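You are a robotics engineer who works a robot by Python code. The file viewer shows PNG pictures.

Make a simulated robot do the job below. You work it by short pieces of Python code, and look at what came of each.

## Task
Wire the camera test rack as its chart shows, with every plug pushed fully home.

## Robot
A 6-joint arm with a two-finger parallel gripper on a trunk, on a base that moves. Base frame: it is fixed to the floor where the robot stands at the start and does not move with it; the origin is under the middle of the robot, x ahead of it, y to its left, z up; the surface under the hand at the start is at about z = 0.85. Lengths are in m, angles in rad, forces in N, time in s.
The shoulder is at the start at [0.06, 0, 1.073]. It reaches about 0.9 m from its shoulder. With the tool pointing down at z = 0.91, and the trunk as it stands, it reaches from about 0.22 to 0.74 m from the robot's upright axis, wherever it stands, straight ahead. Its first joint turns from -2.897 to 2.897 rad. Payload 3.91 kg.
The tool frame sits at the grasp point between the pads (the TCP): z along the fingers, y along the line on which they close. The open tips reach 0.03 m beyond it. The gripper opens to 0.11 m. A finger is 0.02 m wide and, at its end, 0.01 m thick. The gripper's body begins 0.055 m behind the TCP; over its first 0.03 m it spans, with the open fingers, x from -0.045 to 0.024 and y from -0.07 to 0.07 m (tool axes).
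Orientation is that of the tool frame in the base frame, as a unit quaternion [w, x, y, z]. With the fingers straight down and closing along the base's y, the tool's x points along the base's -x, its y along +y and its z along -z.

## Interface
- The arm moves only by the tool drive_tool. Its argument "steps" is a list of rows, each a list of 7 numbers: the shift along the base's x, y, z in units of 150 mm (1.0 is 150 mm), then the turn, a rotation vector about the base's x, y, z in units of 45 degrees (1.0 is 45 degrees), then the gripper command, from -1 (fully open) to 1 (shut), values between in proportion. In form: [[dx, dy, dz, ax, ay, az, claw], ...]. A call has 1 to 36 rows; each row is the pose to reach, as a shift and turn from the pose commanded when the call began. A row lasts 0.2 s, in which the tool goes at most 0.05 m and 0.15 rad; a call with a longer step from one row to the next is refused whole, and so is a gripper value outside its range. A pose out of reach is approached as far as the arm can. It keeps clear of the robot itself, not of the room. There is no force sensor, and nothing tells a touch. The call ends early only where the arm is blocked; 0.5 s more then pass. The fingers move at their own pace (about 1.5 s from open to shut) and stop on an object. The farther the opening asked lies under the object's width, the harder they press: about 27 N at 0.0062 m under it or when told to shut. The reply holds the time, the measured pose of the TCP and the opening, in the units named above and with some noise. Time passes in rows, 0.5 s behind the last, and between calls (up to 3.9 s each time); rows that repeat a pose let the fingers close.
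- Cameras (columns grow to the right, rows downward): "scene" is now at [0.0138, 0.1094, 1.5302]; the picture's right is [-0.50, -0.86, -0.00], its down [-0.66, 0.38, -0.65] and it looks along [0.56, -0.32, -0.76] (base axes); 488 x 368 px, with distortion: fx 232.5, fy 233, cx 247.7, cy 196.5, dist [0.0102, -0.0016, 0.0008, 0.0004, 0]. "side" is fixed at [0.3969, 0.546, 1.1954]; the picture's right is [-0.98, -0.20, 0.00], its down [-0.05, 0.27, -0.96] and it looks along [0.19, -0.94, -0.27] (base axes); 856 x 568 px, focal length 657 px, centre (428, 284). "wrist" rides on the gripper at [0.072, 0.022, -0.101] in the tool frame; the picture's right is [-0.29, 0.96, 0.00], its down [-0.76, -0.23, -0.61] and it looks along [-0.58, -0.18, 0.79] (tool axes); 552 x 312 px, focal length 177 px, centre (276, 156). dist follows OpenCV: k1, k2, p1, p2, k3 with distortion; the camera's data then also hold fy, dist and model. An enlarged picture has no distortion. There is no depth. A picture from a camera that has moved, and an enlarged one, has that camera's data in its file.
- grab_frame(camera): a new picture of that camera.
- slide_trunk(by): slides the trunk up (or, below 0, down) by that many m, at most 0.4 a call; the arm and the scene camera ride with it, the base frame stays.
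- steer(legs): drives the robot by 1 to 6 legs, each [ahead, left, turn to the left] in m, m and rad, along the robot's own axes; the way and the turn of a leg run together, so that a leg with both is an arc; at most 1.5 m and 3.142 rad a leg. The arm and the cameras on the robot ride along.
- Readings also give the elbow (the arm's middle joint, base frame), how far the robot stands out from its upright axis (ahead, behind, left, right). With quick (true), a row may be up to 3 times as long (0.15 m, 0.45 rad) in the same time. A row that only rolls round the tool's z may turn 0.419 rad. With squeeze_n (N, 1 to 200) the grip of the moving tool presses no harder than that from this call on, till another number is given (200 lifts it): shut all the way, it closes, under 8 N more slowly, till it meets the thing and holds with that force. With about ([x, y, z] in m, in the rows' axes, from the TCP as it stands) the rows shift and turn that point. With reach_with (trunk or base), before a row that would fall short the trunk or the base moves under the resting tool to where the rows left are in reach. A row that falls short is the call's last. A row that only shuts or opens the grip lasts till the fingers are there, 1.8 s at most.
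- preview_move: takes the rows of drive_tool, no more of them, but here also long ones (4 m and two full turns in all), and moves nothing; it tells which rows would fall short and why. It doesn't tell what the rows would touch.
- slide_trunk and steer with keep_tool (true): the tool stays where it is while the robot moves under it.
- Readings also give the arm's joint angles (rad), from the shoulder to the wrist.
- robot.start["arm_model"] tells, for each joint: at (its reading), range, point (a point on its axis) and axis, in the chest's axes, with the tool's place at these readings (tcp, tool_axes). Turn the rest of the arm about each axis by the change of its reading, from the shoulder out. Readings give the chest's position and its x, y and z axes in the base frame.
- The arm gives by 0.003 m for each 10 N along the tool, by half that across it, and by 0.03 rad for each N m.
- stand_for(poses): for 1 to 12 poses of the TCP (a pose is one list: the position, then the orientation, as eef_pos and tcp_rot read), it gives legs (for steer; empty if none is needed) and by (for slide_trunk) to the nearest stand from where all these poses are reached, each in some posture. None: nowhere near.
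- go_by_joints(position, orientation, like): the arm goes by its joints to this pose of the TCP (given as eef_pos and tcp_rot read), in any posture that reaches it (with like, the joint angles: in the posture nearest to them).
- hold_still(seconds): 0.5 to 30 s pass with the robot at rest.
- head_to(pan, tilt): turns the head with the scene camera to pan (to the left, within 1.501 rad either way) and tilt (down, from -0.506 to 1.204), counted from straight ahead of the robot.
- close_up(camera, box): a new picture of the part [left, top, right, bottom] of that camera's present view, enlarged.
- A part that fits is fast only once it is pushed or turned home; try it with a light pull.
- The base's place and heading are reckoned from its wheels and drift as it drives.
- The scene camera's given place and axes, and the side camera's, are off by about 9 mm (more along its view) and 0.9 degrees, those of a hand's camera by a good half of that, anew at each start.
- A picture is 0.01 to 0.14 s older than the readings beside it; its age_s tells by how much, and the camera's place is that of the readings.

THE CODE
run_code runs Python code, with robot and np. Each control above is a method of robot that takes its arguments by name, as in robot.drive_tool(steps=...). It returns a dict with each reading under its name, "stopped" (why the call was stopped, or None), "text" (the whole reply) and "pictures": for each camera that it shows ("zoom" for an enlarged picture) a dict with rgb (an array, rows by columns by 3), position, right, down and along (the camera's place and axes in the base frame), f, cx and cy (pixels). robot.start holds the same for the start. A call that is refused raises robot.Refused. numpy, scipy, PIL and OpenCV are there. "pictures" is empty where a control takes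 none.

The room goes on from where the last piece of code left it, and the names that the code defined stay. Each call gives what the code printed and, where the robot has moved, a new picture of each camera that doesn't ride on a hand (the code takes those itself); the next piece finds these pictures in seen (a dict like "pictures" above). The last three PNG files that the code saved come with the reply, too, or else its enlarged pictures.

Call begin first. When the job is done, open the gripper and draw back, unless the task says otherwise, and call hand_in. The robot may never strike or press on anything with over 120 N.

Request:
begin()

```text
The code runs in /workdir/runs/start0.
t: 0.0
eef_pos: [0.2093, -0.3779, 1.1442]
tcp_rot: [-0.001, 0.0, 1.0, 0.0]
opening: 0.1101
joint angles: [1.196, 0.3, 0.0, 1.424, 0.0, 1.417, -1.196]
elbow: [0.0885, -0.0733, 1.4295]
trunk travel left (down, up): [-0.513, 0.077]
robot x, y, heading: [-0.0004, 0.0037, -0.002]
stands out: [0.296, 0.296, 0.296, 0.449]
chest position: [-0.0009, -0.0001, 1.0746]
chest axes: [[1.0, 0.0, 0.0], [0.0, 1.0, 0.0003], [0.0, -0.0003, 1.0]]
head pan, tilt: [-0.527, 0.869]
at 0 s; pictures: scene, side
```

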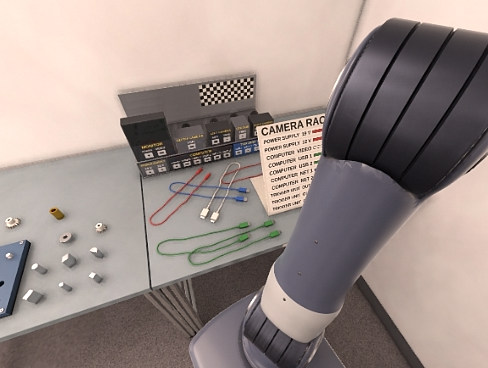

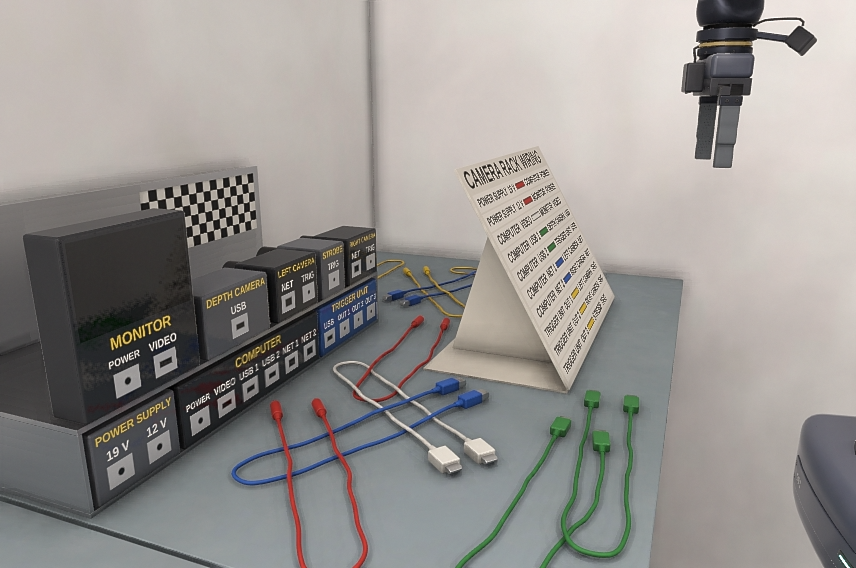

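```python
import time
print(robot.start.keys())
print(robot.start['arm_model'])
for k,v in robot.start['pictures'].items():
    print(k, {a:b for a,b in v.items() if a!='rgb'})
r=robot.close_up(camera='side', box=[440,130,640,400])
print(r['text'])
r=robot.close_up(camera='scene', box=[240,100,340,220])
r=robot.close_up(camera='scene', box=[110,70,280,200])
```

```text
dict_keys(['stopped', 'text', 't', 'eef_pos', 'tcp_rot', 'opening', 'joint angles', 'elbow', 'trunk travel left (down, up)', 'robot x, y, heading', 'stands out', 'chest position', 'chest axes', 'head pan, tilt', 'pictures', 'arm_model'])
{'at': [1.19573, 0.30002, 0.0, 1.42349, 0.0, 1.41791, -1.19573], 'range': [[-2.86234, 2.86234], [-1.46608, 2.05949], [0.0, 0.0], [0.03491, 2.6529], [-2.86234, 2.86234], [-2.00713, 2.00713], [-3.00197, 3.00197]], 'point': [[0.06, 0.0003, -0.1655], [0.06, 0.0003, 0.0002], [0.0718, -0.0297, 0.1045], [0.0889, -0.073, 0.3568], [0.1262, -0.1677, 0.3108], [0.2089, -0.3778, 0.2761], [0.2089, -0.3778, 0.2061]], 'axis': [[0.0, -0.0003, -1.0], [0.9305, 0.3663, -0.0001], [0.0, 0.0, 0.0], [0.9305, 0.3663, -0.0001], [0.362, -0.9197, -0.1519], [0.9305, 0.3663, -0.0002], [0.0, -0.0004, -1.0]], 'slides': [False, False, False, False, False, False, False], 'tcp': [0.2089, -0.3779, 0.0711], 'tool_axes': [[-1.0, 0.0001, 0.0], [0.0001, 1.0, -0.0004], [0.0, -0.0004, -1.0]]}
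scene {'position': array([0.0138, 0.1094, 1.5302]), 'right': array([-5.033e-01, -8.641e-01, -3.000e-04]), 'down': array([-0.6598,  0.3845, -0.6456]), 'along': array([ 0.558 , -0.3248, -0.7637]), 'f': 232.5, 'cx': 247.7, 'cy': 196.5, 'fy': 233.0, 'dist': array([ 0.0102, -0.0016,  0.0008,  0.0004,  0.    ]), 'model': 'radial', 'age_s': 0.031}
wrist {'position': array([ 0.1377, -0.3573,  1.2452]), 'right': array([ 2.901e-01,  9.569e-01, -5.000e-04]), 'down': array([ 0.7599, -0.23  ,  0.608 ]), 'along': array([ 0.5817, -0.1768, -0.794 ]), 'f': 177.2, 'cx': 276.0, 'cy': 156.0, 'age_s': 0.051}
side {'position': array([0.3969, 0.546 , 1.1954]), 'right': array([-0.9805, -0.1966,  0.    ]), 'down': array([-0.054 ,  0.2693, -0.9615]), 'along': array([ 0.189 , -0.9428, -0.2747]), 'f': 657.4, 'cx': 428.0, 'cy': 284.0, 'age_s': 0.066}
2.10 times; it has an f, cx and cy of its own
at 0 s; pictures: 002_zoom.png, 003_zoom.png, 004_zoom.png
```

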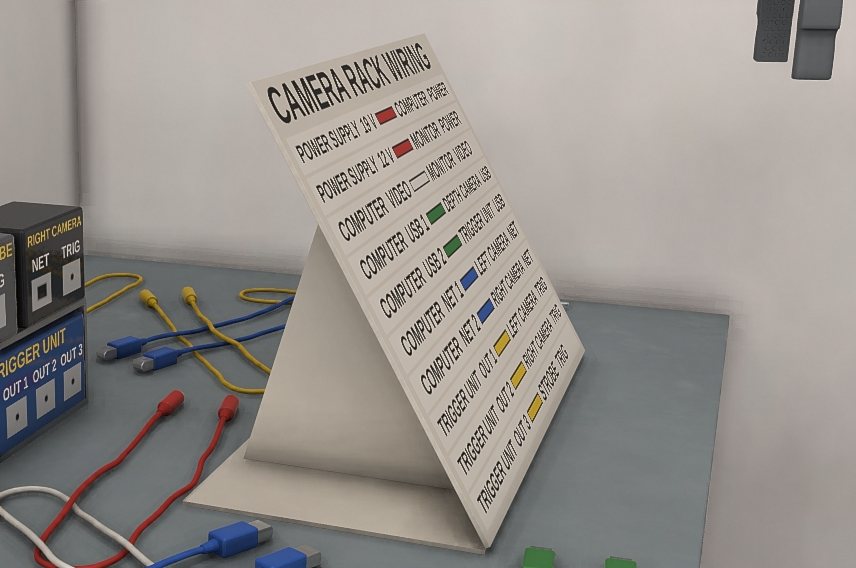

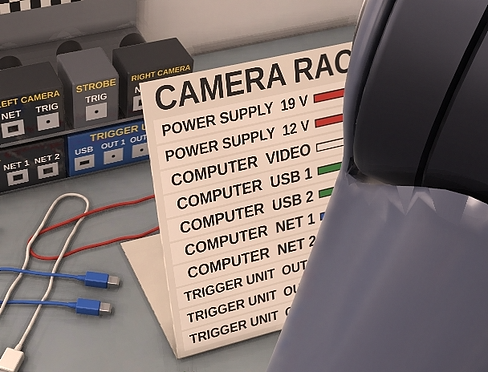

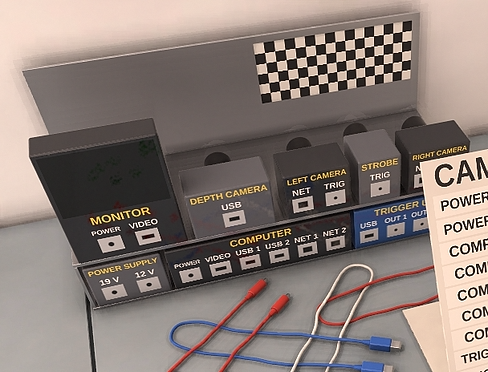

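```python
import cv2, os
from PIL import Image
from scipy.spatial.transform import Rotation as Rot
print(os.getcwd())
r=robot.close_up(camera='side', box=[460,170,620,280])
r=robot.close_up(camera='side', box=[500,270,630,370])
r=robot.close_up(camera='side', box=[80,330,300,500])
```

```text
/workdir/runs/start0
at 0 s; pictures: 005_zoom.png, 006_zoom.png, 007_zoom.png
```

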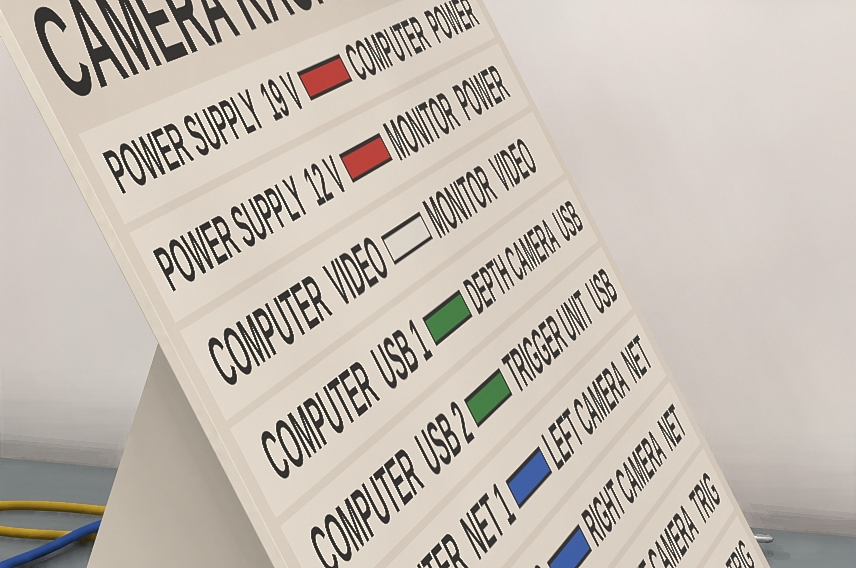

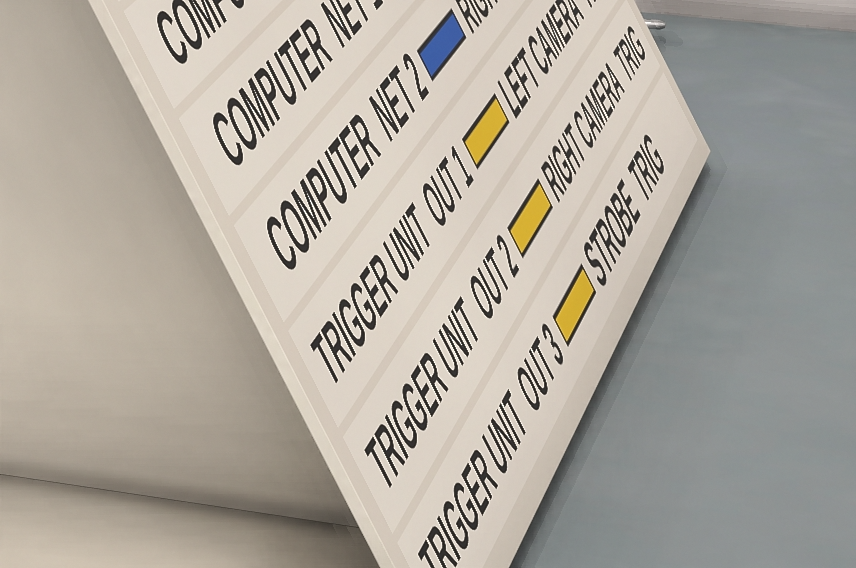

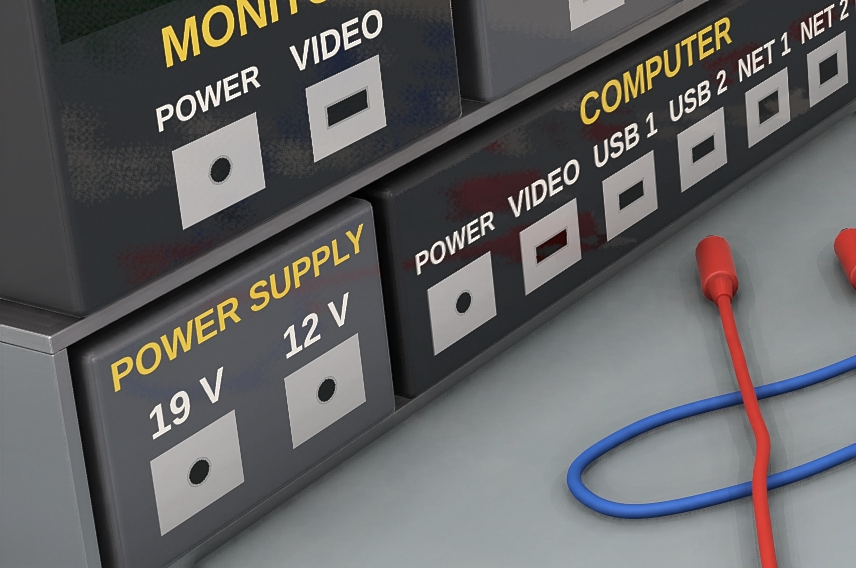

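```python
r=robot.close_up(camera='side', box=[400,365,570,480])
r=robot.close_up(camera='side', box=[220,230,480,400])
r=robot.close_up(camera='side', box=[520,370,680,470])
```

```text
at 0 s; pictures: 008_zoom.png, 009_zoom.png, 010_zoom.png
```

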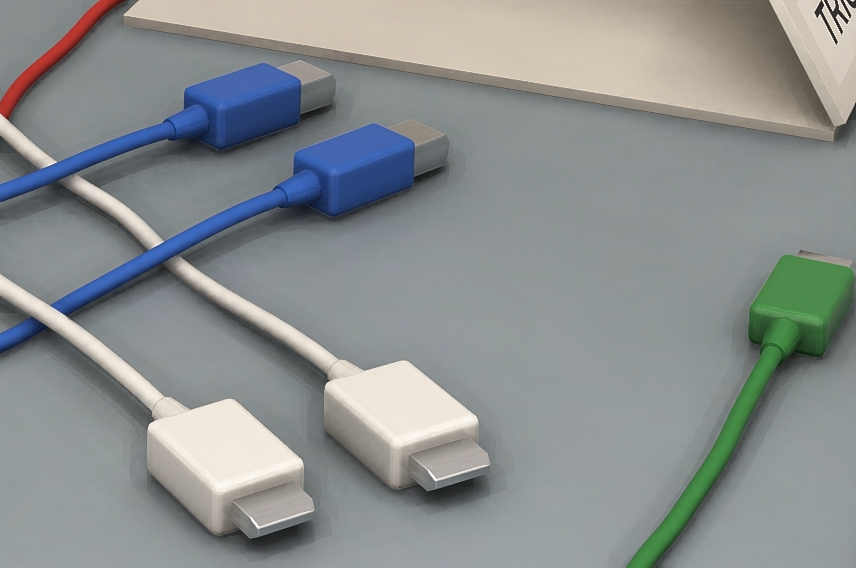

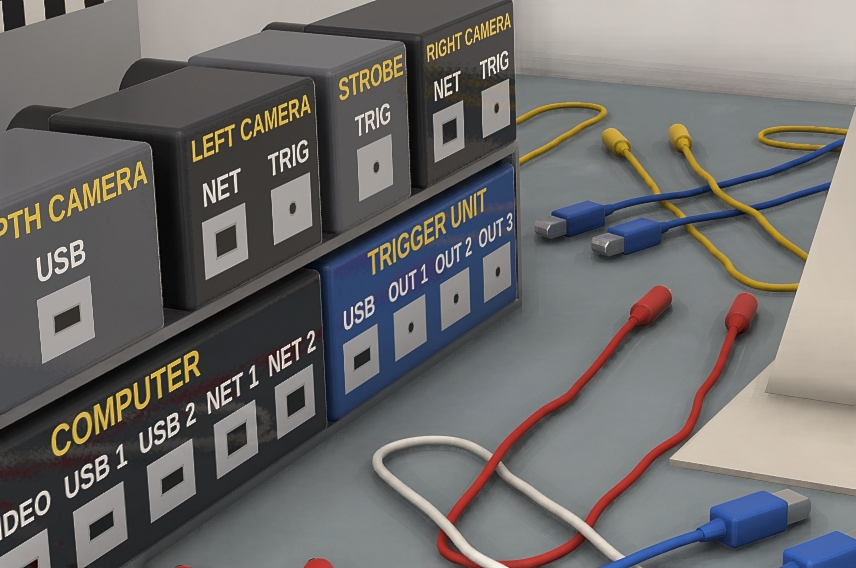

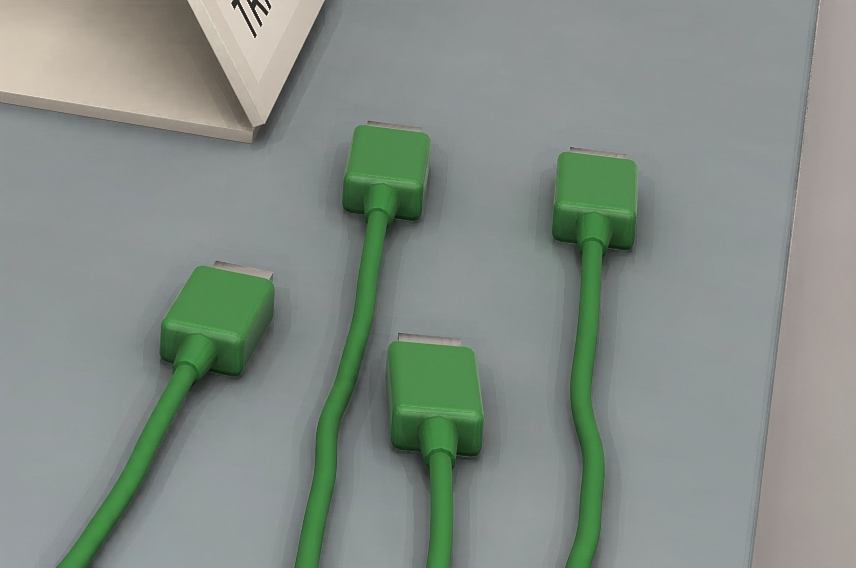

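```python
import pickle
def axes(p): return np.array([p['right'],p['down'],p['along']],float).T
def ray(p,u,v):
    fy=p.get('fy',p['f'])
    if 'dist' in p and p['dist'] is not None:
        K=np.array([[p['f'],0,p['cx']],[0,fy,p['cy']],[0,0,1.]])
        x,y=cv2.undistortPoints(np.array([[[u,v]]],float),K,np.array(p['dist']))[0,0]
    else:
        x,y=(u-p['cx'])/p['f'],(v-p['cy'])/fy
    d=axes(p)@np.array([x,y,1.]); return np.array(p['position'],float), d/np.linalg.norm(d)
def onz(p,u,v,z):
    o,d=ray(p,u,v); return o+d*(z-o[2])/d[2]
def tri(obs):
    A=np.zeros((3,3));b=np.zeros(3)
    rs=[ray(*o) for o in obs]
    for o,d in rs:
        M=np.eye(3)-np.outer(d,d);A+=M;b+=M@o
    P=np.linalg.solve(A,b)
    return P,[float(np.linalg.norm(np.cross(P-o,d))) for o,d in rs]
def proj(p,P):
    c=(np.atleast_2d(P)-p['position'])@axes(p)
    return np.c_[c[:,0]/c[:,2]*p['f']+p['cx'],c[:,1]/c[:,2]*p.get('fy',p['f'])+p['cy']]
def save(img,name): Image.fromarray(np.asarray(img).astype(np.uint8)).save(name)
np.set_printoptions(precision=4,suppress=True,linewidth=160)
S=robot.start['pictures']['side'];C=robot.start['pictures']['scene']
for n,a,b in [('19V',(121,470),(148,171)),('monpow',(127,381),(149,155)),('comp pow',(200,420),(176,165)),('depth usb',(240,325),(191,140)),('white plug',(444,460),(203,213)),('green',(631,404),(274,234)),('chart top l',(455,168),(255,126)),('chart bottom l',(568,392),(269,216))]:
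    print(n,tri([(S,*a),(C,*b)]))
r=robot.grab_frame(camera='wrist'); print(r['text'])
save(r['pictures']['wrist']['rgb'],'w.png')
```

```text
19V (array([0.7589, 0.1127, 0.9011]), [0.014431937922265084, 0.014431937922265142])
monpow (array([0.7611, 0.086 , 0.9695]), [0.012446844335266835, 0.012446844335266837])
comp pow (array([0.7457, 0.008 , 0.8951]), [0.013844642679416238, 0.013844642679416189])
depth usb (array([ 0.7425, -0.0737,  0.9756]), [0.02301491367305454, 0.023014913673054405])
white plug (array([0.4962, 0.0057, 0.8737]), [0.008880513490582323, 0.008880513490582378])
green (array([ 0.3103, -0.1637,  0.8648]), [0.006345795264886256, 0.0063457952648860805])
chart top l (array([ 0.525 , -0.2179,  1.1241]), [0.011446776000278562, 0.011446776000278528])
chart bottom l (array([ 0.3799, -0.191 ,  0.8611]), [0.006959765135355577, 0.006959765135355307])
taken
at 0 s; pictures: w.png
```

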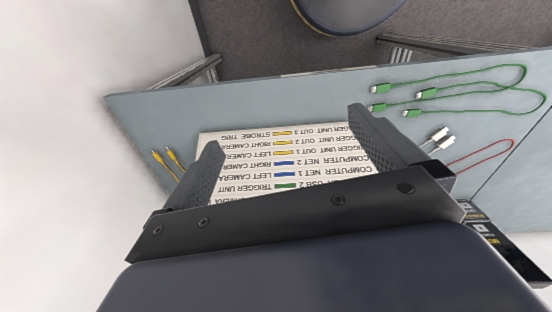

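```python
def Rq(q): return Rot.from_quat([q[1],q[2],q[3],q[0]])
def qR(R):
    q=R.as_quat(); return [float(q[3]),float(q[0]),float(q[1]),float(q[2])]
R0=Rq([0,0,1,0])
for i in range(4):
    r=robot.hold_still(seconds=0.5)
    print(r['eef_pos'],r['tcp_rot'],r['joint angles'],r['opening'],r['chest position'],r['robot x, y, heading'])
print(r['text'])
r=robot.drive_tool(steps=[[0,0,0.2*k,0,0,0,-1] for k in range(1,5)])
print(r['text'], r.keys(), r['pictures'].keys())
r=robot.head_to(pan=-0.2,tilt=0.8)
print(r['text'])
```

```text
[0.2092, -0.3779, 1.1442] [-0.001, 0.0, 1.0, 0.0] [1.196, 0.3, 0.0, 1.424, 0.0, 1.417, -1.196] 0.1101 [-0.0009, -0.0001, 1.0746] [-0.0004, 0.0037, -0.002]
[0.2093, -0.3779, 1.1442] [-0.001, 0.0, 1.0, 0.0] [1.196, 0.3, 0.0, 1.424, 0.0, 1.417, -1.196] 0.1101 [-0.0009, -0.0001, 1.0746] [-0.0004, 0.0037, -0.002]
[0.2093, -0.3779, 1.1442] [-0.001, 0.0, 1.0, 0.0] [1.196, 0.3, 0.0, 1.424, 0.0, 1.417, -1.196] 0.1101 [-0.0009, -0.0001, 1.0746] [-0.0004, 0.0037, -0.002]
[0.2093, -0.3779, 1.1442] [-0.001, 0.0, 1.0, 0.0] [1.196, 0.3, 0.0, 1.424, 0.0, 1.417, -1.196] 0.1101 [-0.0009, -0.0001, 1.0746] [-0.0004, 0.0037, -0.002]
t: 2.0
eef_pos: [0.2093, -0.3779, 1.1442]
tcp_rot: [-0.001, 0.0, 1.0, 0.0]
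opening: 0.1101
joint angles: [1.196, 0.3, 0.0, 1.424, 0.0, 1.417, -1.196]
elbow: [0.0885, -0.0733, 1.4295]
trunk travel left (down, up): [-0.513, 0.077]
robot x, y, heading: [-0.0004, 0.0037, -0.002]
stands out: [0.296, 0.296, 0.296, 0.449]
chest position: [-0.0009, -0.0001, 1.0746]
chest axes: [[1.0, 0.0, 0.0], [0.0, 1.0, 0.0003], [0.0, -0.0003, 1.0]]
head pan, tilt: [-0.527, 0.869]
t: 3.3
eef_pos: [0.2096, -0.3786, 1.2619]
tcp_rot: [-0.001, 0.0, 1.0, 0.001]
opening: 0.1101
joint angles: [1.192, 0.281, 0.0, 1.093, 0.0, 1.77, -1.192]
elbow: [0.0881, -0.0681, 1.4325]
joints allow a turn about the tool's z of: [4.189, -1.745]
trunk travel left (down, up): [-0.513, 0.077]
robot x, y, heading: [-0.0004, 0.0037, -0.002]
stands out: [0.296, 0.296, 0.296, 0.449]
chest position: [-0.0009, -0.0001, 1.0746]
chest axes: [[1.0, 0.0, 0.0], [0.0, 1.0, 0.0003], [0.0, -0.0003, 1.0]]
head pan, tilt: [-0.527, 0.869] dict_keys(['stopped', 'text', 't', 'eef_pos', 'tcp_rot', 'opening', 'joint angles', 'elbow', "joints allow a turn about the tool's z of", 'trunk travel left (down, up)', 'robot x, y, heading', 'stands out', 'chest position', 'chest axes', 'head pan, tilt', 'pictures']) dict_keys([])
t: 4.5
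eef_pos: [0.2097, -0.3787, 1.2632]
tcp_rot: [-0.001, 0.0, 1.0, 0.0]
opening: 0.1101
joint angles: [1.194, 0.281, 0.0, 1.089, 0.0, 1.772, -1.194]
elbow: [0.0881, -0.0681, 1.4325]
trunk travel left (down, up): [-0.513, 0.077]
robot x, y, heading: [-0.0004, 0.0037, -0.002]
stands out: [0.296, 0.296, 0.296, 0.449]
chest position: [-0.0009, -0.0001, 1.0746]
chest axes: [[1.0, 0.0, 0.0], [0.0, 1.0, 0.0003], [0.0, -0.0003, 1.0]]
head pan, tilt: [-0.202, 0.801]
at 4 s; pictures: scene, side
```

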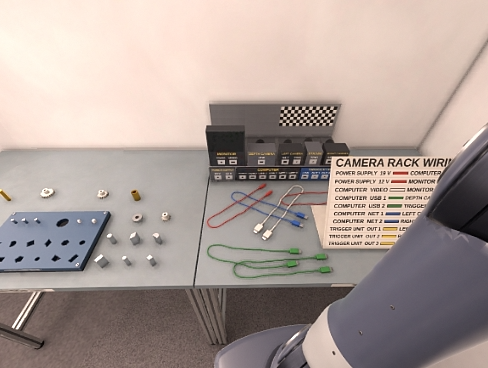

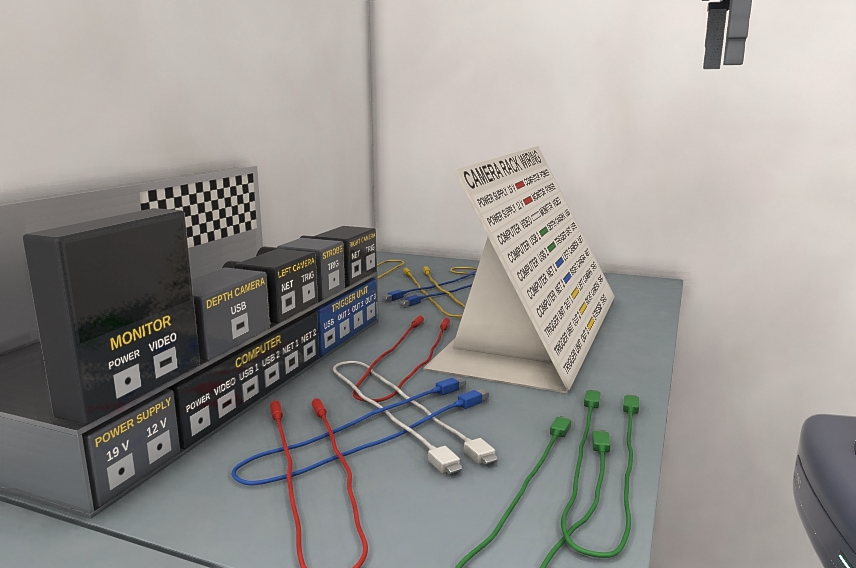

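```python
CMD={'p':np.array([0.2093,-0.3779,1.2642]),'R':R0,'g':-1.0}
LAST={'r':r}
def g_of(w): return float(np.clip(1-2*w/0.11,-1,1))
def rows_to(wps,v=0.04,w=0.12,p0=None,Rs=None):
    # wps: list of (p,R,g)
    p0=CMD['p'] if p0 is None else p0; Rs=CMD['R'] if Rs is None else Rs
    out=[];pa,Ra=p0,Rs
    for p,R,g in wps:
        p=np.array(p,float); dr=(R*Ra.inv()).as_rotvec()
        n=max(1,int(np.ceil(max(np.linalg.norm(p-pa)/v,np.linalg.norm(dr)/w)-1e-9)))
        for k in range(1,n+1):
            s=k/n; out.append((pa+(p-pa)*s,Rot.from_rotvec(dr*s)*Ra,g))
        pa,Ra=p,R
    return out
def enc(poses):
    rows=[];prev=None
    for p,R,g in poses:
        rv=(R*CMD['R'].inv()).as_rotvec()
        rows.append([float(x) for x in list((p-CMD['p'])/0.15)+list(rv/(np.pi/4))+[g]])
    return rows
def run_poses(poses,**kw):
    i=0
    while i<len(poses):
        n=min(36,len(poses)-i)
        # keep each call's turn well under pi
        for k in range(n):
            if (poses[i+k][1]*CMD['R'].inv()).magnitude()>2.6: n=max(1,k);break
        ch=poses[i:i+n]; i+=n
        r=robot.drive_tool(steps=enc(ch),**kw); LAST['r']=r
        if r['stopped']:
            print('STOPPED:',r['stopped']); print(r['text'])
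            CMD.update(p=np.array(r['eef_pos']),R=Rq(r['tcp_rot']),g=ch[-1][2]); return r
        CMD.update(p=ch[-1][0].copy(),R=ch[-1][1],g=ch[-1][2])
        extra=[l for l in r['text'].split('\n') if ('short' in l or 'block' in l or 'reach' in l)]
        if extra: print('NOTE',extra)
    return r
def move(p=None,R=None,g=None,v=0.04,w=0.12,hold=0,**kw):
    p=CMD['p'] if p is None else np.array(p,float); R=CMD['R'] if R is None else R; g=CMD['g'] if g is None else g
    ps=rows_to([(p,R,g)],v,w); ps+= [ps[-1]]*hold
    return run_poses(ps,**kw)
def preview(wps):
    ps=rows_to(wps,0.1,0.3)
    return robot.preview_move(steps=enc(ps))['text']
def st(r=None):
    r=r or LAST['r']
    e=np.array(r['eef_pos'])-CMD['p']; er=(Rq(r['tcp_rot'])*CMD['R'].inv()).as_rotvec()
    print('t',r['t'],'pos',r['eef_pos'],'err mm',np.round(e*1000,1),'rot err mrad',np.round(er*1000,0),'open',r['opening'],'q',r['joint angles'],'chest z',r['chest position'][2])
def Rt(yaw=0,tilt=0,flip=False):
    # yaw: heading (deg) of the direction the fingers lean to; tilt: lean from straight down (deg)
    R=Rot.from_euler('z',yaw,degrees=True)*Rot.from_euler('y',-tilt,degrees=True)*R0
    return R*Rot.from_euler('z',180,degrees=True) if flip else R
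PICS={}
def snap(cam,name=None,box=None):
    r=robot.grab_frame(camera=cam) if box is None else robot.close_up(camera=cam,box=[int(round(b)) for b in box])
    p=dict(list(r['pictures'].values())[0]); p['cam']=cam;p['box']=box
    for k in ['eef_pos','tcp_rot','joint angles','opening','chest position','head pan, tilt']:
        p[k]=r.get(k,LAST['r'].get(k))
    if name: PICS[name]=p
    return p
print(Rt(0,30).as_matrix())
print(preview([((0.42,-0.05,1.27),Rt(0,20),-1)]))
r=move((0.42,-0.05,1.27),Rt(0,20),hold=3); st()
rr=robot.grab_frame(camera='wrist'); print(rr.keys())
p=snap('wrist','w1'); save(cv2.resize(p['rgb'],None,fx=2,fy=2,interpolation=cv2.INTER_CUBIC),'w.png')
```

```text
[[-0.866  0.     0.5  ]
 [ 0.     1.     0.   ]
 [-0.5    0.    -0.866]]
every row is in reach
t 7.3 pos [0.42, -0.049, 1.2703] err mm [0.  1.  0.3] rot err mrad [ 0.  3. -2.] open 0.1101 q [0.171, -0.03, 0.0, 1.431, 0.059, 1.4, -0.169] chest z 1.0735
dict_keys(['stopped', 'text', 'taken', 'pictures'])
at 7 s; pictures: scene, side, w.png
```

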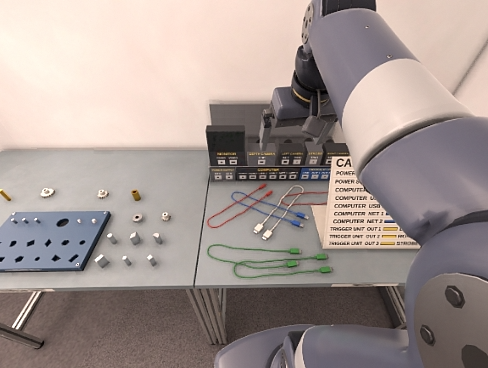

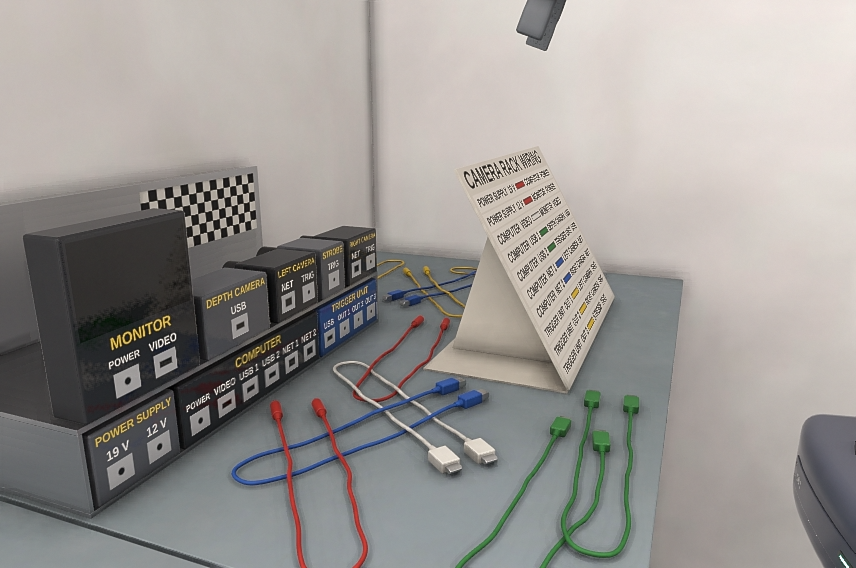

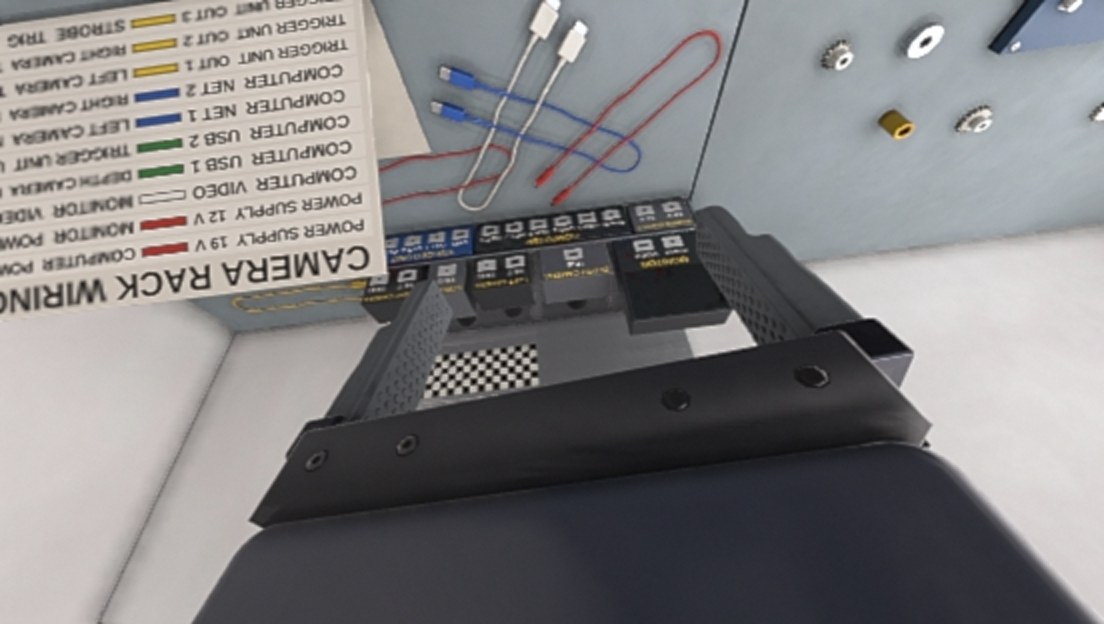

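```python
def projd(p,P):
    c=(np.atleast_2d(P)-p['position'])@axes(p)
    x=c[:,0]/c[:,2];y=c[:,1]/c[:,2]
    if p.get('dist') is not None:
        k1,k2,p1,p2,k3=p['dist'];r2=x*x+y*y;s=1+k1*r2+k2*r2**2+k3*r2**3
        x,y=x*s+2*p1*x*y+p2*(r2+2*x*x),y*s+p1*(r2+2*y*y)+2*p2*x*y
    uv=np.c_[x*p['f']+p['cx'],y*p.get('fy',p['f'])+p['cy']]
    uv[c[:,2]<=0.005]=-1e4
    return uv
def warp(p,O,U,V,nu,nv):
    # picture of the plane O+u*U+v*V (U,V: metres per pixel)
    uu,vv=np.meshgrid(np.arange(nu),np.arange(nv))
    P=np.asarray(O)+uu.reshape(-1,1)*np.asarray(U)+vv.reshape(-1,1)*np.asarray(V)
    m=(projd(p,P)-0.5).astype(np.float32).reshape(nv,nu,2)
    return cv2.remap(np.ascontiguousarray(p['rgb']),m[...,0],m[...,1],cv2.INTER_CUBIC)
def top(p,x0,x1,y0,y1,z=0.853,res=0.001,grid=0.05):
    nu=int(round((y1-y0)/res));nv=int(round((x1-x0)/res))
    im=warp(p,(x1,y1,z),(0,-res,0),(-res,0,0),nu,nv).copy()
    if grid:
        ov=im.copy()
        for x in np.arange(np.ceil(x0/grid-1e-6)*grid,x1+1e-6,grid):
            v=int(round((x1-x)/res));cv2.line(ov,(0,v),(nu,v),(255,255,255),1);cv2.putText(im,'%.2f'%x,(2,v-2),0,0.4,(0,0,0),1,cv2.LINE_AA);cv2.putText(ov,'%.2f'%x,(2,v-2),0,0.4,(0,0,0),1,cv2.LINE_AA)
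        for y in np.arange(np.ceil(y0/grid-1e-6)*grid,y1+1e-6,grid):
            u=int(round((y1-y)/res));cv2.line(ov,(u,0),(u,nv),(255,255,255),1);cv2.putText(im,'%.2f'%y,(u+2,nv-4),0,0.4,(0,0,0),1,cv2.LINE_AA);cv2.putText(ov,'%.2f'%y,(u+2,nv-4),0,0.4,(0,0,0),1,cv2.LINE_AA)
        im=cv2.addWeighted(im,0.75,ov,0.25,0)
    return im
print(preview([((0.52,-0.25,1.27),Rt(0,0),-1),((0.45,-0.45,1.27),Rt(-20,0),-1)]))
```

```text
would fall short: row 5, 6 (row 5: joint 5 at its end (1 is at the shoulder); short by 0.037 m and 0.052 rad; the last pose is in reach with the trunk moved by 0.05 m; with reach_with the robot looks for a place from which the rows are in reach)
at 7 s; pictures: scene, side
```

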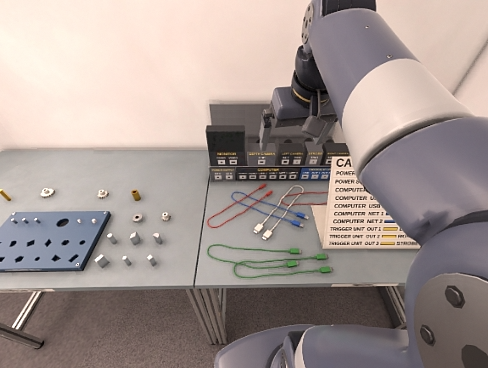

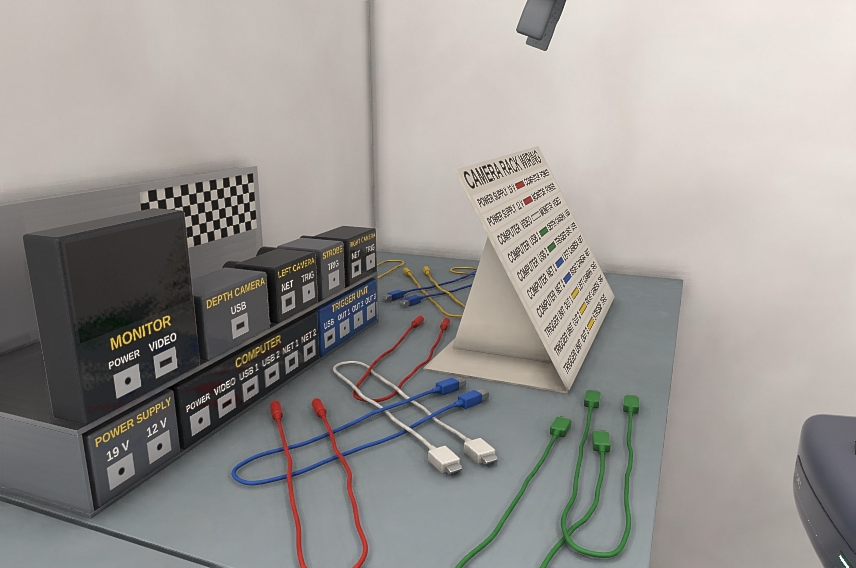

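```python
r=robot.slide_trunk(by=0.07); LAST['r']=r; print(r['text'])
CMD['p']=CMD['p']+np.array([0,0,0.07]); st()
print(preview([((0.42,-0.05,1.27),Rt(0,5),-1),((0.5,-0.25,1.27),Rt(0,5),-1),((0.42,-0.5,1.25),Rt(-20,5),-1)]))
```

```text
t: 8.7
eef_pos: [0.4205, -0.0494, 1.3404]
tcp_rot: [0.172, 0.001, 0.985, 0.0]
opening: 0.1101
joint angles: [0.173, -0.03, 0.0, 1.431, 0.061, 1.4, -0.171]
elbow: [0.0213, 0.0097, 1.505]
trunk travel left (down, up): [-0.583, 0.007]
robot x, y, heading: [-0.0004, 0.0037, -0.002]
stands out: [0.443, 0.296, 0.296, 0.296]
chest position: [-0.0, 0.0002, 1.1435]
chest axes: [[1.0, 0.0, -0.0001], [0.0, 1.0, -0.0004], [0.0001, 0.0004, 1.0]]
head pan, tilt: [-0.202, 0.801]
t 8.7 pos [0.4205, -0.0494, 1.3404] err mm [0.5 0.6 0.4] rot err mrad [ 0.  3. -2.] open 0.1101 q [0.173, -0.03, 0.0, 1.431, 0.061, 1.4, -0.171] chest z 1.1435
every row is in reach
at 9 s; pictures: scene, side
```

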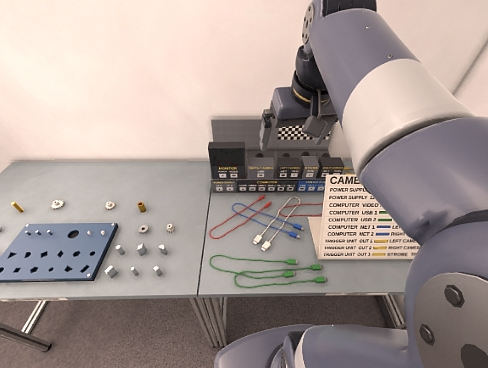

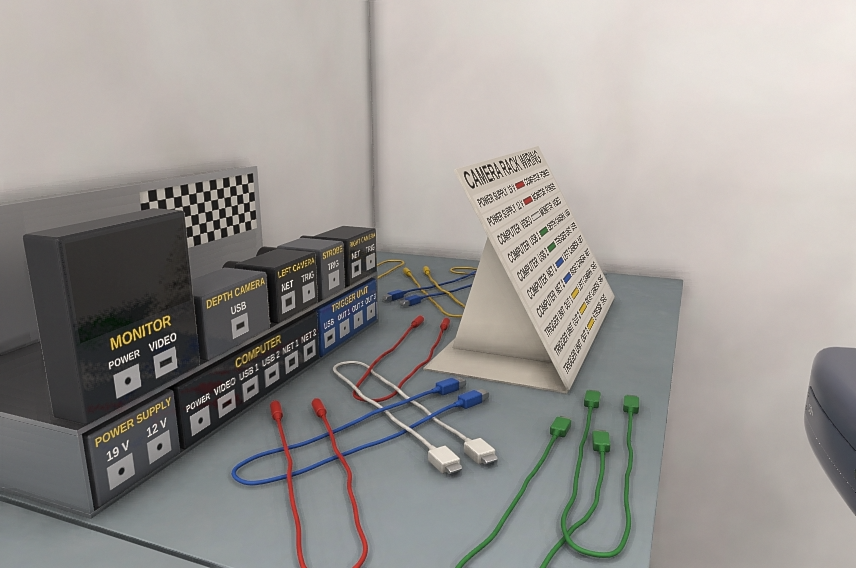

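```python
SZ={'wrist':(552,312),'side':(856,568),'scene':(488,368)}
r=move((0.42,-0.05,1.27),Rt(0,5),hold=3); st()
t0=time.time();p=snap('wrist',box=[100,0,284,104]);print(time.time()-t0,{a:b for a,b in p.items() if a!='rgb'},p['rgb'].shape)
p=snap('wrist');print({a:b for a,b in p.items() if a!='rgb'})
p=snap('scene',box=[100,0,222,92]);print({a:b for a,b in p.items() if a!='rgb'},p['rgb'].shape)
p=snap('scene');print({a:b for a,b in p.items() if a!='rgb'})
```

```text
t 9.9 pos [0.4192, -0.0507, 1.2703] err mm [-0.8 -0.7  0.3] rot err mrad [ 0.  1. -4.] open 0.1101 q [0.147, 0.108, 0.0, 1.475, 0.014, 1.473, -0.145] chest z 1.1435
0.8266830444335938 {'position': array([ 0.3404, -0.0285,  1.3639]), 'right': array([0.292 , 0.9561, 0.0252]), 'down': array([ 0.7035, -0.2326,  0.6715]), 'along': array([ 0.6479, -0.1783, -0.7406]), 'f': 531.7, 'cx': 528.0, 'cy': 468.0, 'age_s': 0.041, 'cam': 'wrist', 'box': [100, 0, 284, 104], 'eef_pos': [0.4192, -0.0507, 1.2703], 'tcp_rot': [0.043, 0.002, 0.999, 0.0], 'joint angles': [0.147, 0.108, 0.0, 1.475, 0.014, 1.473, -0.145], 'opening': 0.1101, 'chest position': [0.0001, 0.0002, 1.1435], 'head pan, tilt': [-0.202, 0.801]} (312, 552, 3)
{'position': array([ 0.3404, -0.0285,  1.3639]), 'right': array([0.292 , 0.9561, 0.0252]), 'down': array([ 0.7035, -0.2326,  0.6715]), 'along': array([ 0.6479, -0.1783, -0.7406]), 'f': 177.2, 'cx': 276.0, 'cy': 156.0, 'age_s': 0.041, 'cam': 'wrist', 'box': None, 'eef_pos': [0.4192, -0.0507, 1.2703], 'tcp_rot': [0.043, 0.002, 0.999, 0.0], 'joint angles': [0.147, 0.108, 0.0, 1.475, 0.014, 1.473, -0.145], 'opening': 0.1101, 'chest position': [0.0001, 0.0002, 1.1435], 'head pan, tilt': [-0.202, 0.801]}
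{'position': array([0.0281, 0.1355, 1.6055]), 'right': array([-0.2008, -0.9796,  0.0004]), 'down': array([-0.7032,  0.1438, -0.6963]), 'along': array([ 0.682 , -0.1401, -0.7178]), 'f': 933.9, 'cx': 590.7, 'cy': 787.0, 'age_s': 0.021, 'cam': 'scene', 'box': [100, 0, 222, 92], 'eef_pos': [0.4192, -0.0507, 1.2703], 'tcp_rot': [0.043, 0.002, 0.999, 0.0], 'joint angles': [0.147, 0.108, 0.0, 1.475, 0.014, 1.473, -0.145], 'opening': 0.1101, 'chest position': [0.0001, 0.0002, 1.1435], 'head pan, tilt': [-0.202, 0.801]} (372, 488, 3)
{'position': array([0.0281, 0.1355, 1.6055]), 'right': array([-0.2008, -0.9796,  0.0004]), 'down': array([-0.7032,  0.1438, -0.6963]), 'along': array([ 0.682 , -0.1401, -0.7178]), 'f': 232.5, 'cx': 247.7, 'cy': 196.5, 'fy': 233.0, 'dist': array([ 0.0102, -0.0016,  0.0008,  0.0004,  0.    ]), 'model': 'radial', 'age_s': 0.021, 'cam': 'scene', 'box': None, 'eef_pos': [0.4192, -0.0507, 1.2703], 'tcp_rot': [0.043, 0.002, 0.999, 0.0], 'joint angles': [0.147, 0.108, 0.0, 1.475, 0.014, 1.473, -0.145], 'opening': 0.1101, 'chest position': [0.0001, 0.0002, 1.1435], 'head pan, tilt': [-0.202, 0.801]}
at 10 s; pictures: scene, side, 030_zoom.png, 032_zoom.png
```

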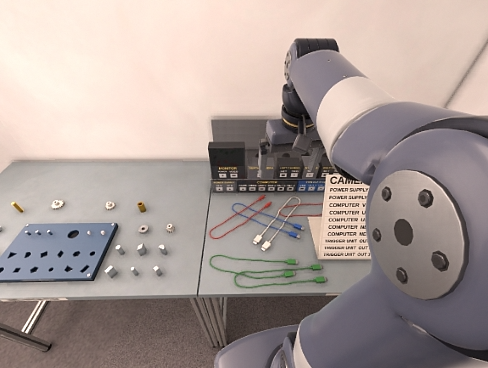

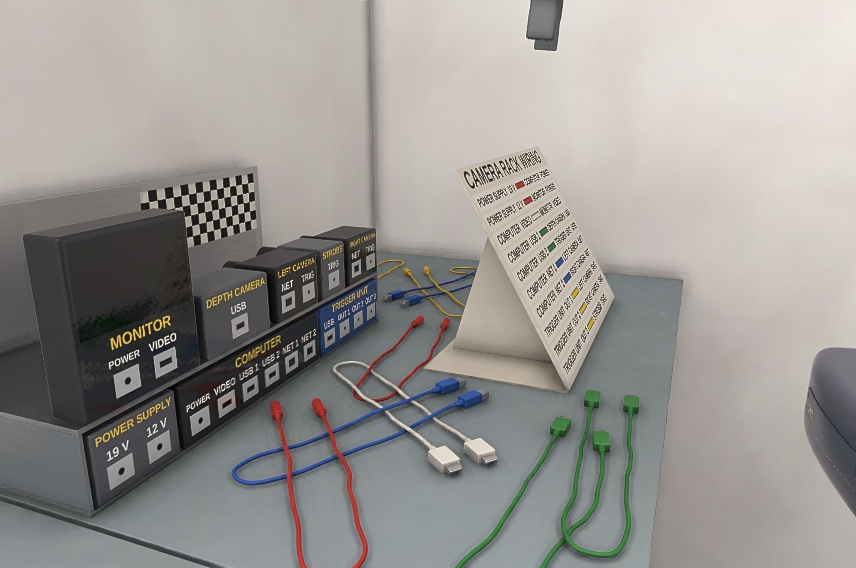

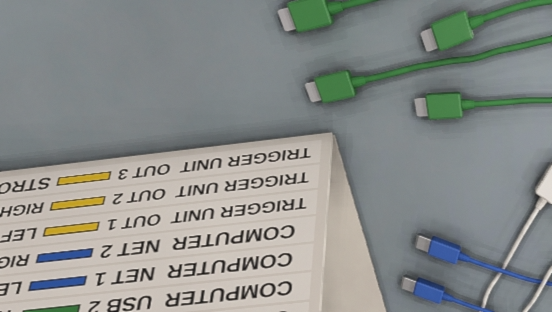

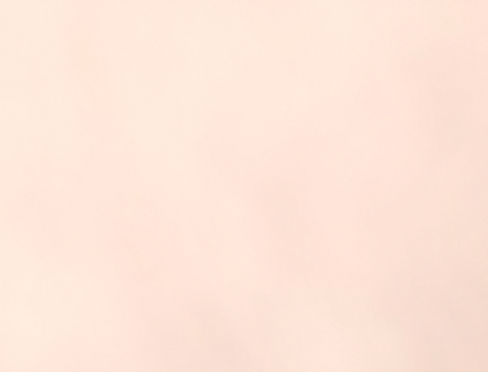

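```python
def hires(cam,box=None,z=3,name=None):
    W,H=SZ[cam]; box=[0,0,W,H] if box is None else [int(b) for b in box]
    box=[max(0,box[0]),max(0,box[1]),min(W,box[2]),min(H,box[3])]
    tw,th=W//z,H//z
    nx=int(np.ceil((box[2]-box[0])/tw));ny=int(np.ceil((box[3]-box[1])/th))
    box[0]=max(0,min(box[0],W-nx*tw));box[1]=max(0,min(box[1],H-ny*th))
    out=None;ps=[]
    for j in range(ny):
        for i in range(nx):
            x=min(box[0]+i*tw,W-tw);y=min(box[1]+j*th,H-th)
            ps.append(snap(cam,box=[x,y,x+tw,y+th]))
    p0=ps[0];ow=min(nx*tw,W)*z;oh=min(ny*th,H)*z
    img=np.zeros((oh,ow,3),np.uint8)
    for q in ps:
        s=p0['f']/q['f'];M=np.array([[s,0,p0['cx']-q['cx']*s+0.5*s-0.5],[0,s,p0['cy']-q['cy']*s+0.5*s-0.5]])
        w=cv2.warpAffine(np.ascontiguousarray(q['rgb']),M,(ow,oh),flags=cv2.INTER_LINEAR,borderMode=cv2.BORDER_REPLICATE)
        m=cv2.warpAffine(np.full(q['rgb'].shape[:2],255,np.uint8),M,(ow,oh),flags=cv2.INTER_LINEAR)>60
        img[m]=w[m]
    p=dict(p0);p['rgb']=img
    if name: PICS[name]=p
    return p
p=hires('wrist',[0,0,552,208],3,'sv1')
save(top(p,0.25,0.95,-0.45,0.25),'t1.png')
r=move((0.52,-0.25,1.27),Rt(0,5),hold=3); st()
p=hires('wrist',[0,0,552,208],3,'sv2')
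save(top(p,0.35,1.0,-0.85,0.15),'t2.png')
r=move((0.40,-0.52,1.25),Rt(-15,5),hold=3); st()
p=hires('wrist',[0,0,552,208],3,'sv3')
save(top(p,0.25,1.0,-1.0,-0.2),'t3.png')
```

```text
t 12.6 pos [0.5201, -0.2509, 1.27] err mm [ 0.1 -0.9  0. ] rot err mrad [ 2.  1. -4.] open 0.1101 q [0.518, 0.567, 0.0, 0.89, 0.044, 1.607, -0.511] chest z 1.1419
t 14.8 pos [0.397, -0.5218, 1.2497] err mm [-3.  -1.8 -0.3] rot err mrad [-2.  5.  1.] open 0.1101 q [1.014, 0.949, 0.0, 0.304, 0.058, 1.824, -0.738] chest z 1.1428
at 15 s; pictures: scene, side, t1.png, t2.png, t3.png
```

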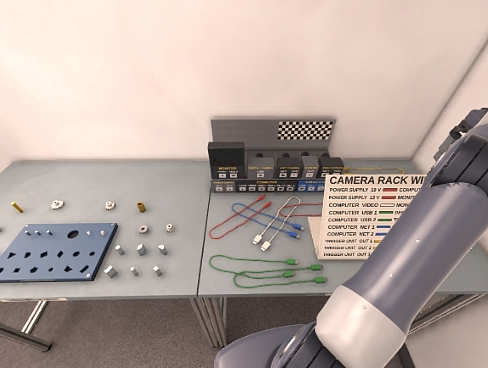

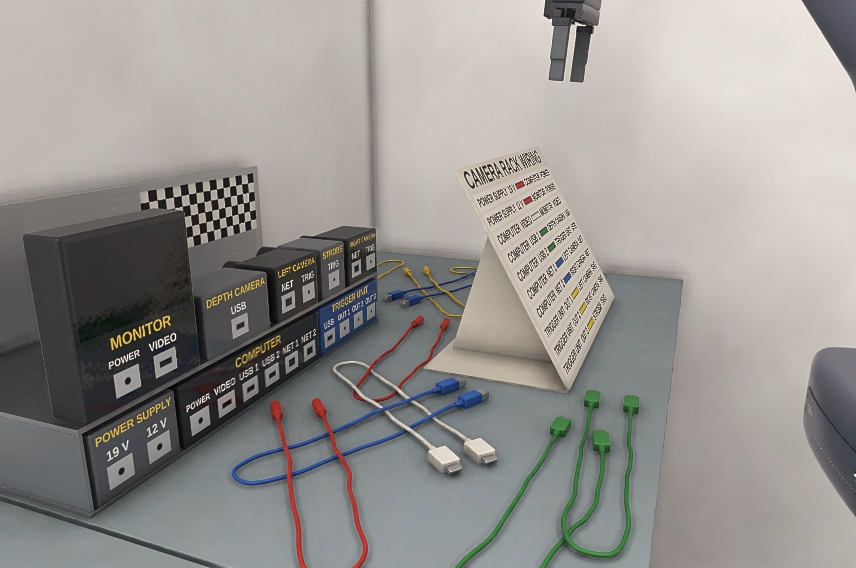

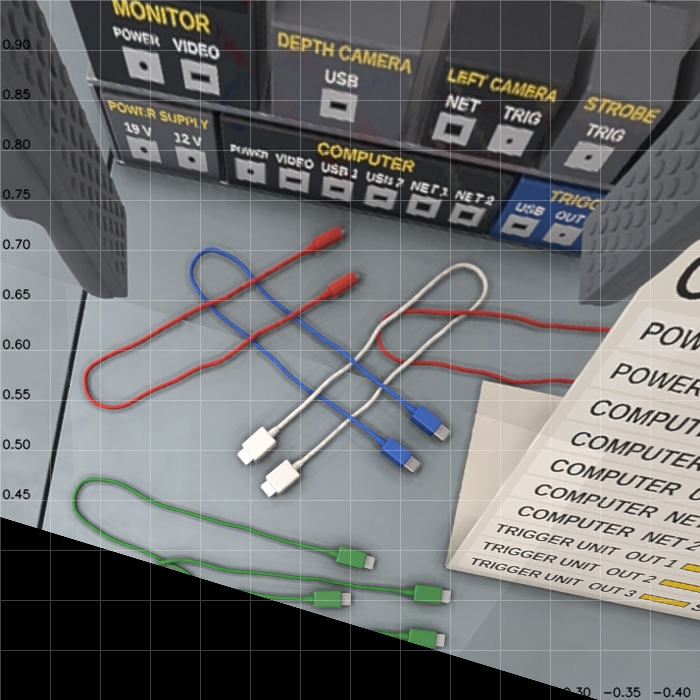

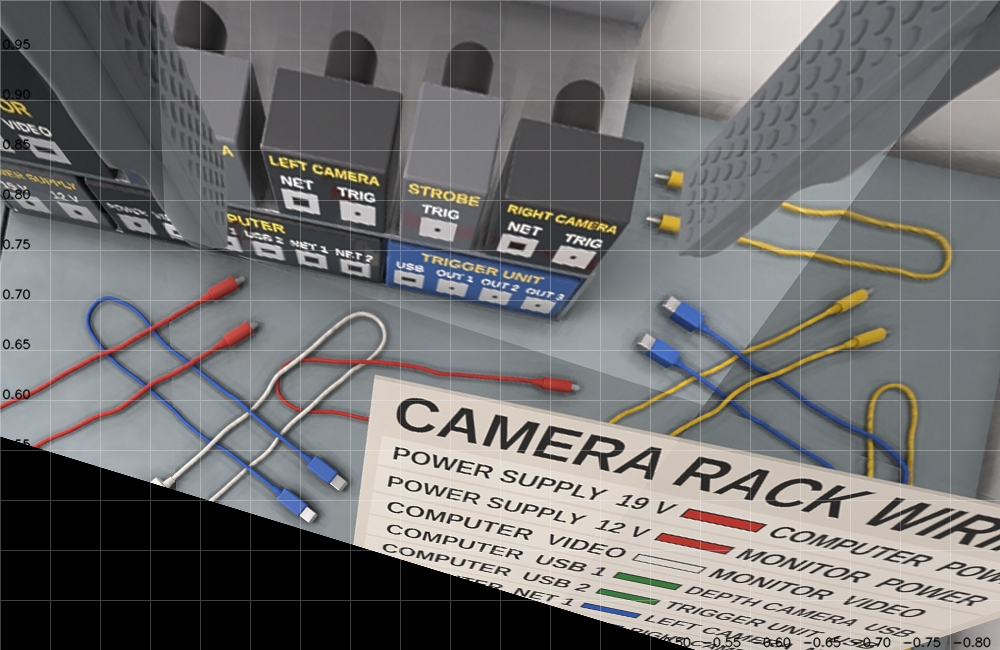

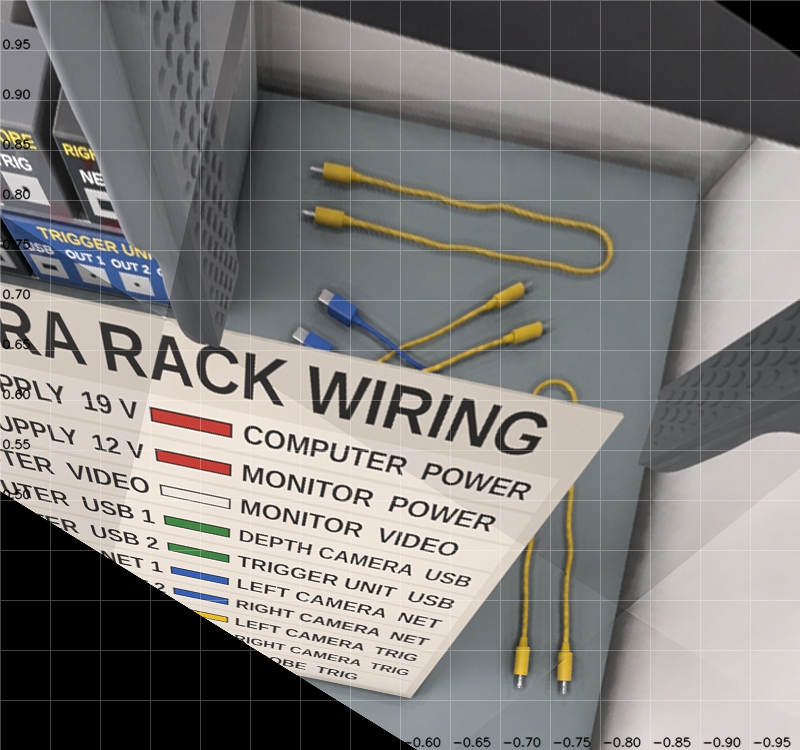

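```python
r=move((0.45,-0.25,1.27),Rt(0,10)); 
r=move((0.48,0.05,1.25),Rt(0,0)); 
print(preview([((0.50,0.08,0.98),Rt(11,0),-1)]))
r=move((0.50,0.08,0.98),Rt(11,0),g=g_of(0.03),hold=3); st()
p=hires('side',[200,0,628,420],2,'hand_side'); save(p['rgb'],'a.png')
print(projd(p,np.array(LAST['r']['eef_pos'])))
p=snap('wrist',box=[138,50,414,206]); save(cv2.resize(p['rgb'],None,fx=1.5,fy=1.5,interpolation=cv2.INTER_CUBIC),'w.png')
```

```text
every row is in reach
t 21.5 pos [0.5013, 0.0791, 0.9804] err mm [ 1.3 -0.9  0.4] rot err mrad [ 0. -2. -4.] open 0.0295 q [-0.176, 0.728, 0.0, 1.587, 0.003, 0.826, -0.016] chest z 1.1415
[[429.2157 758.9033]]
at 22 s; pictures: scene, side, a.png, w.png
```

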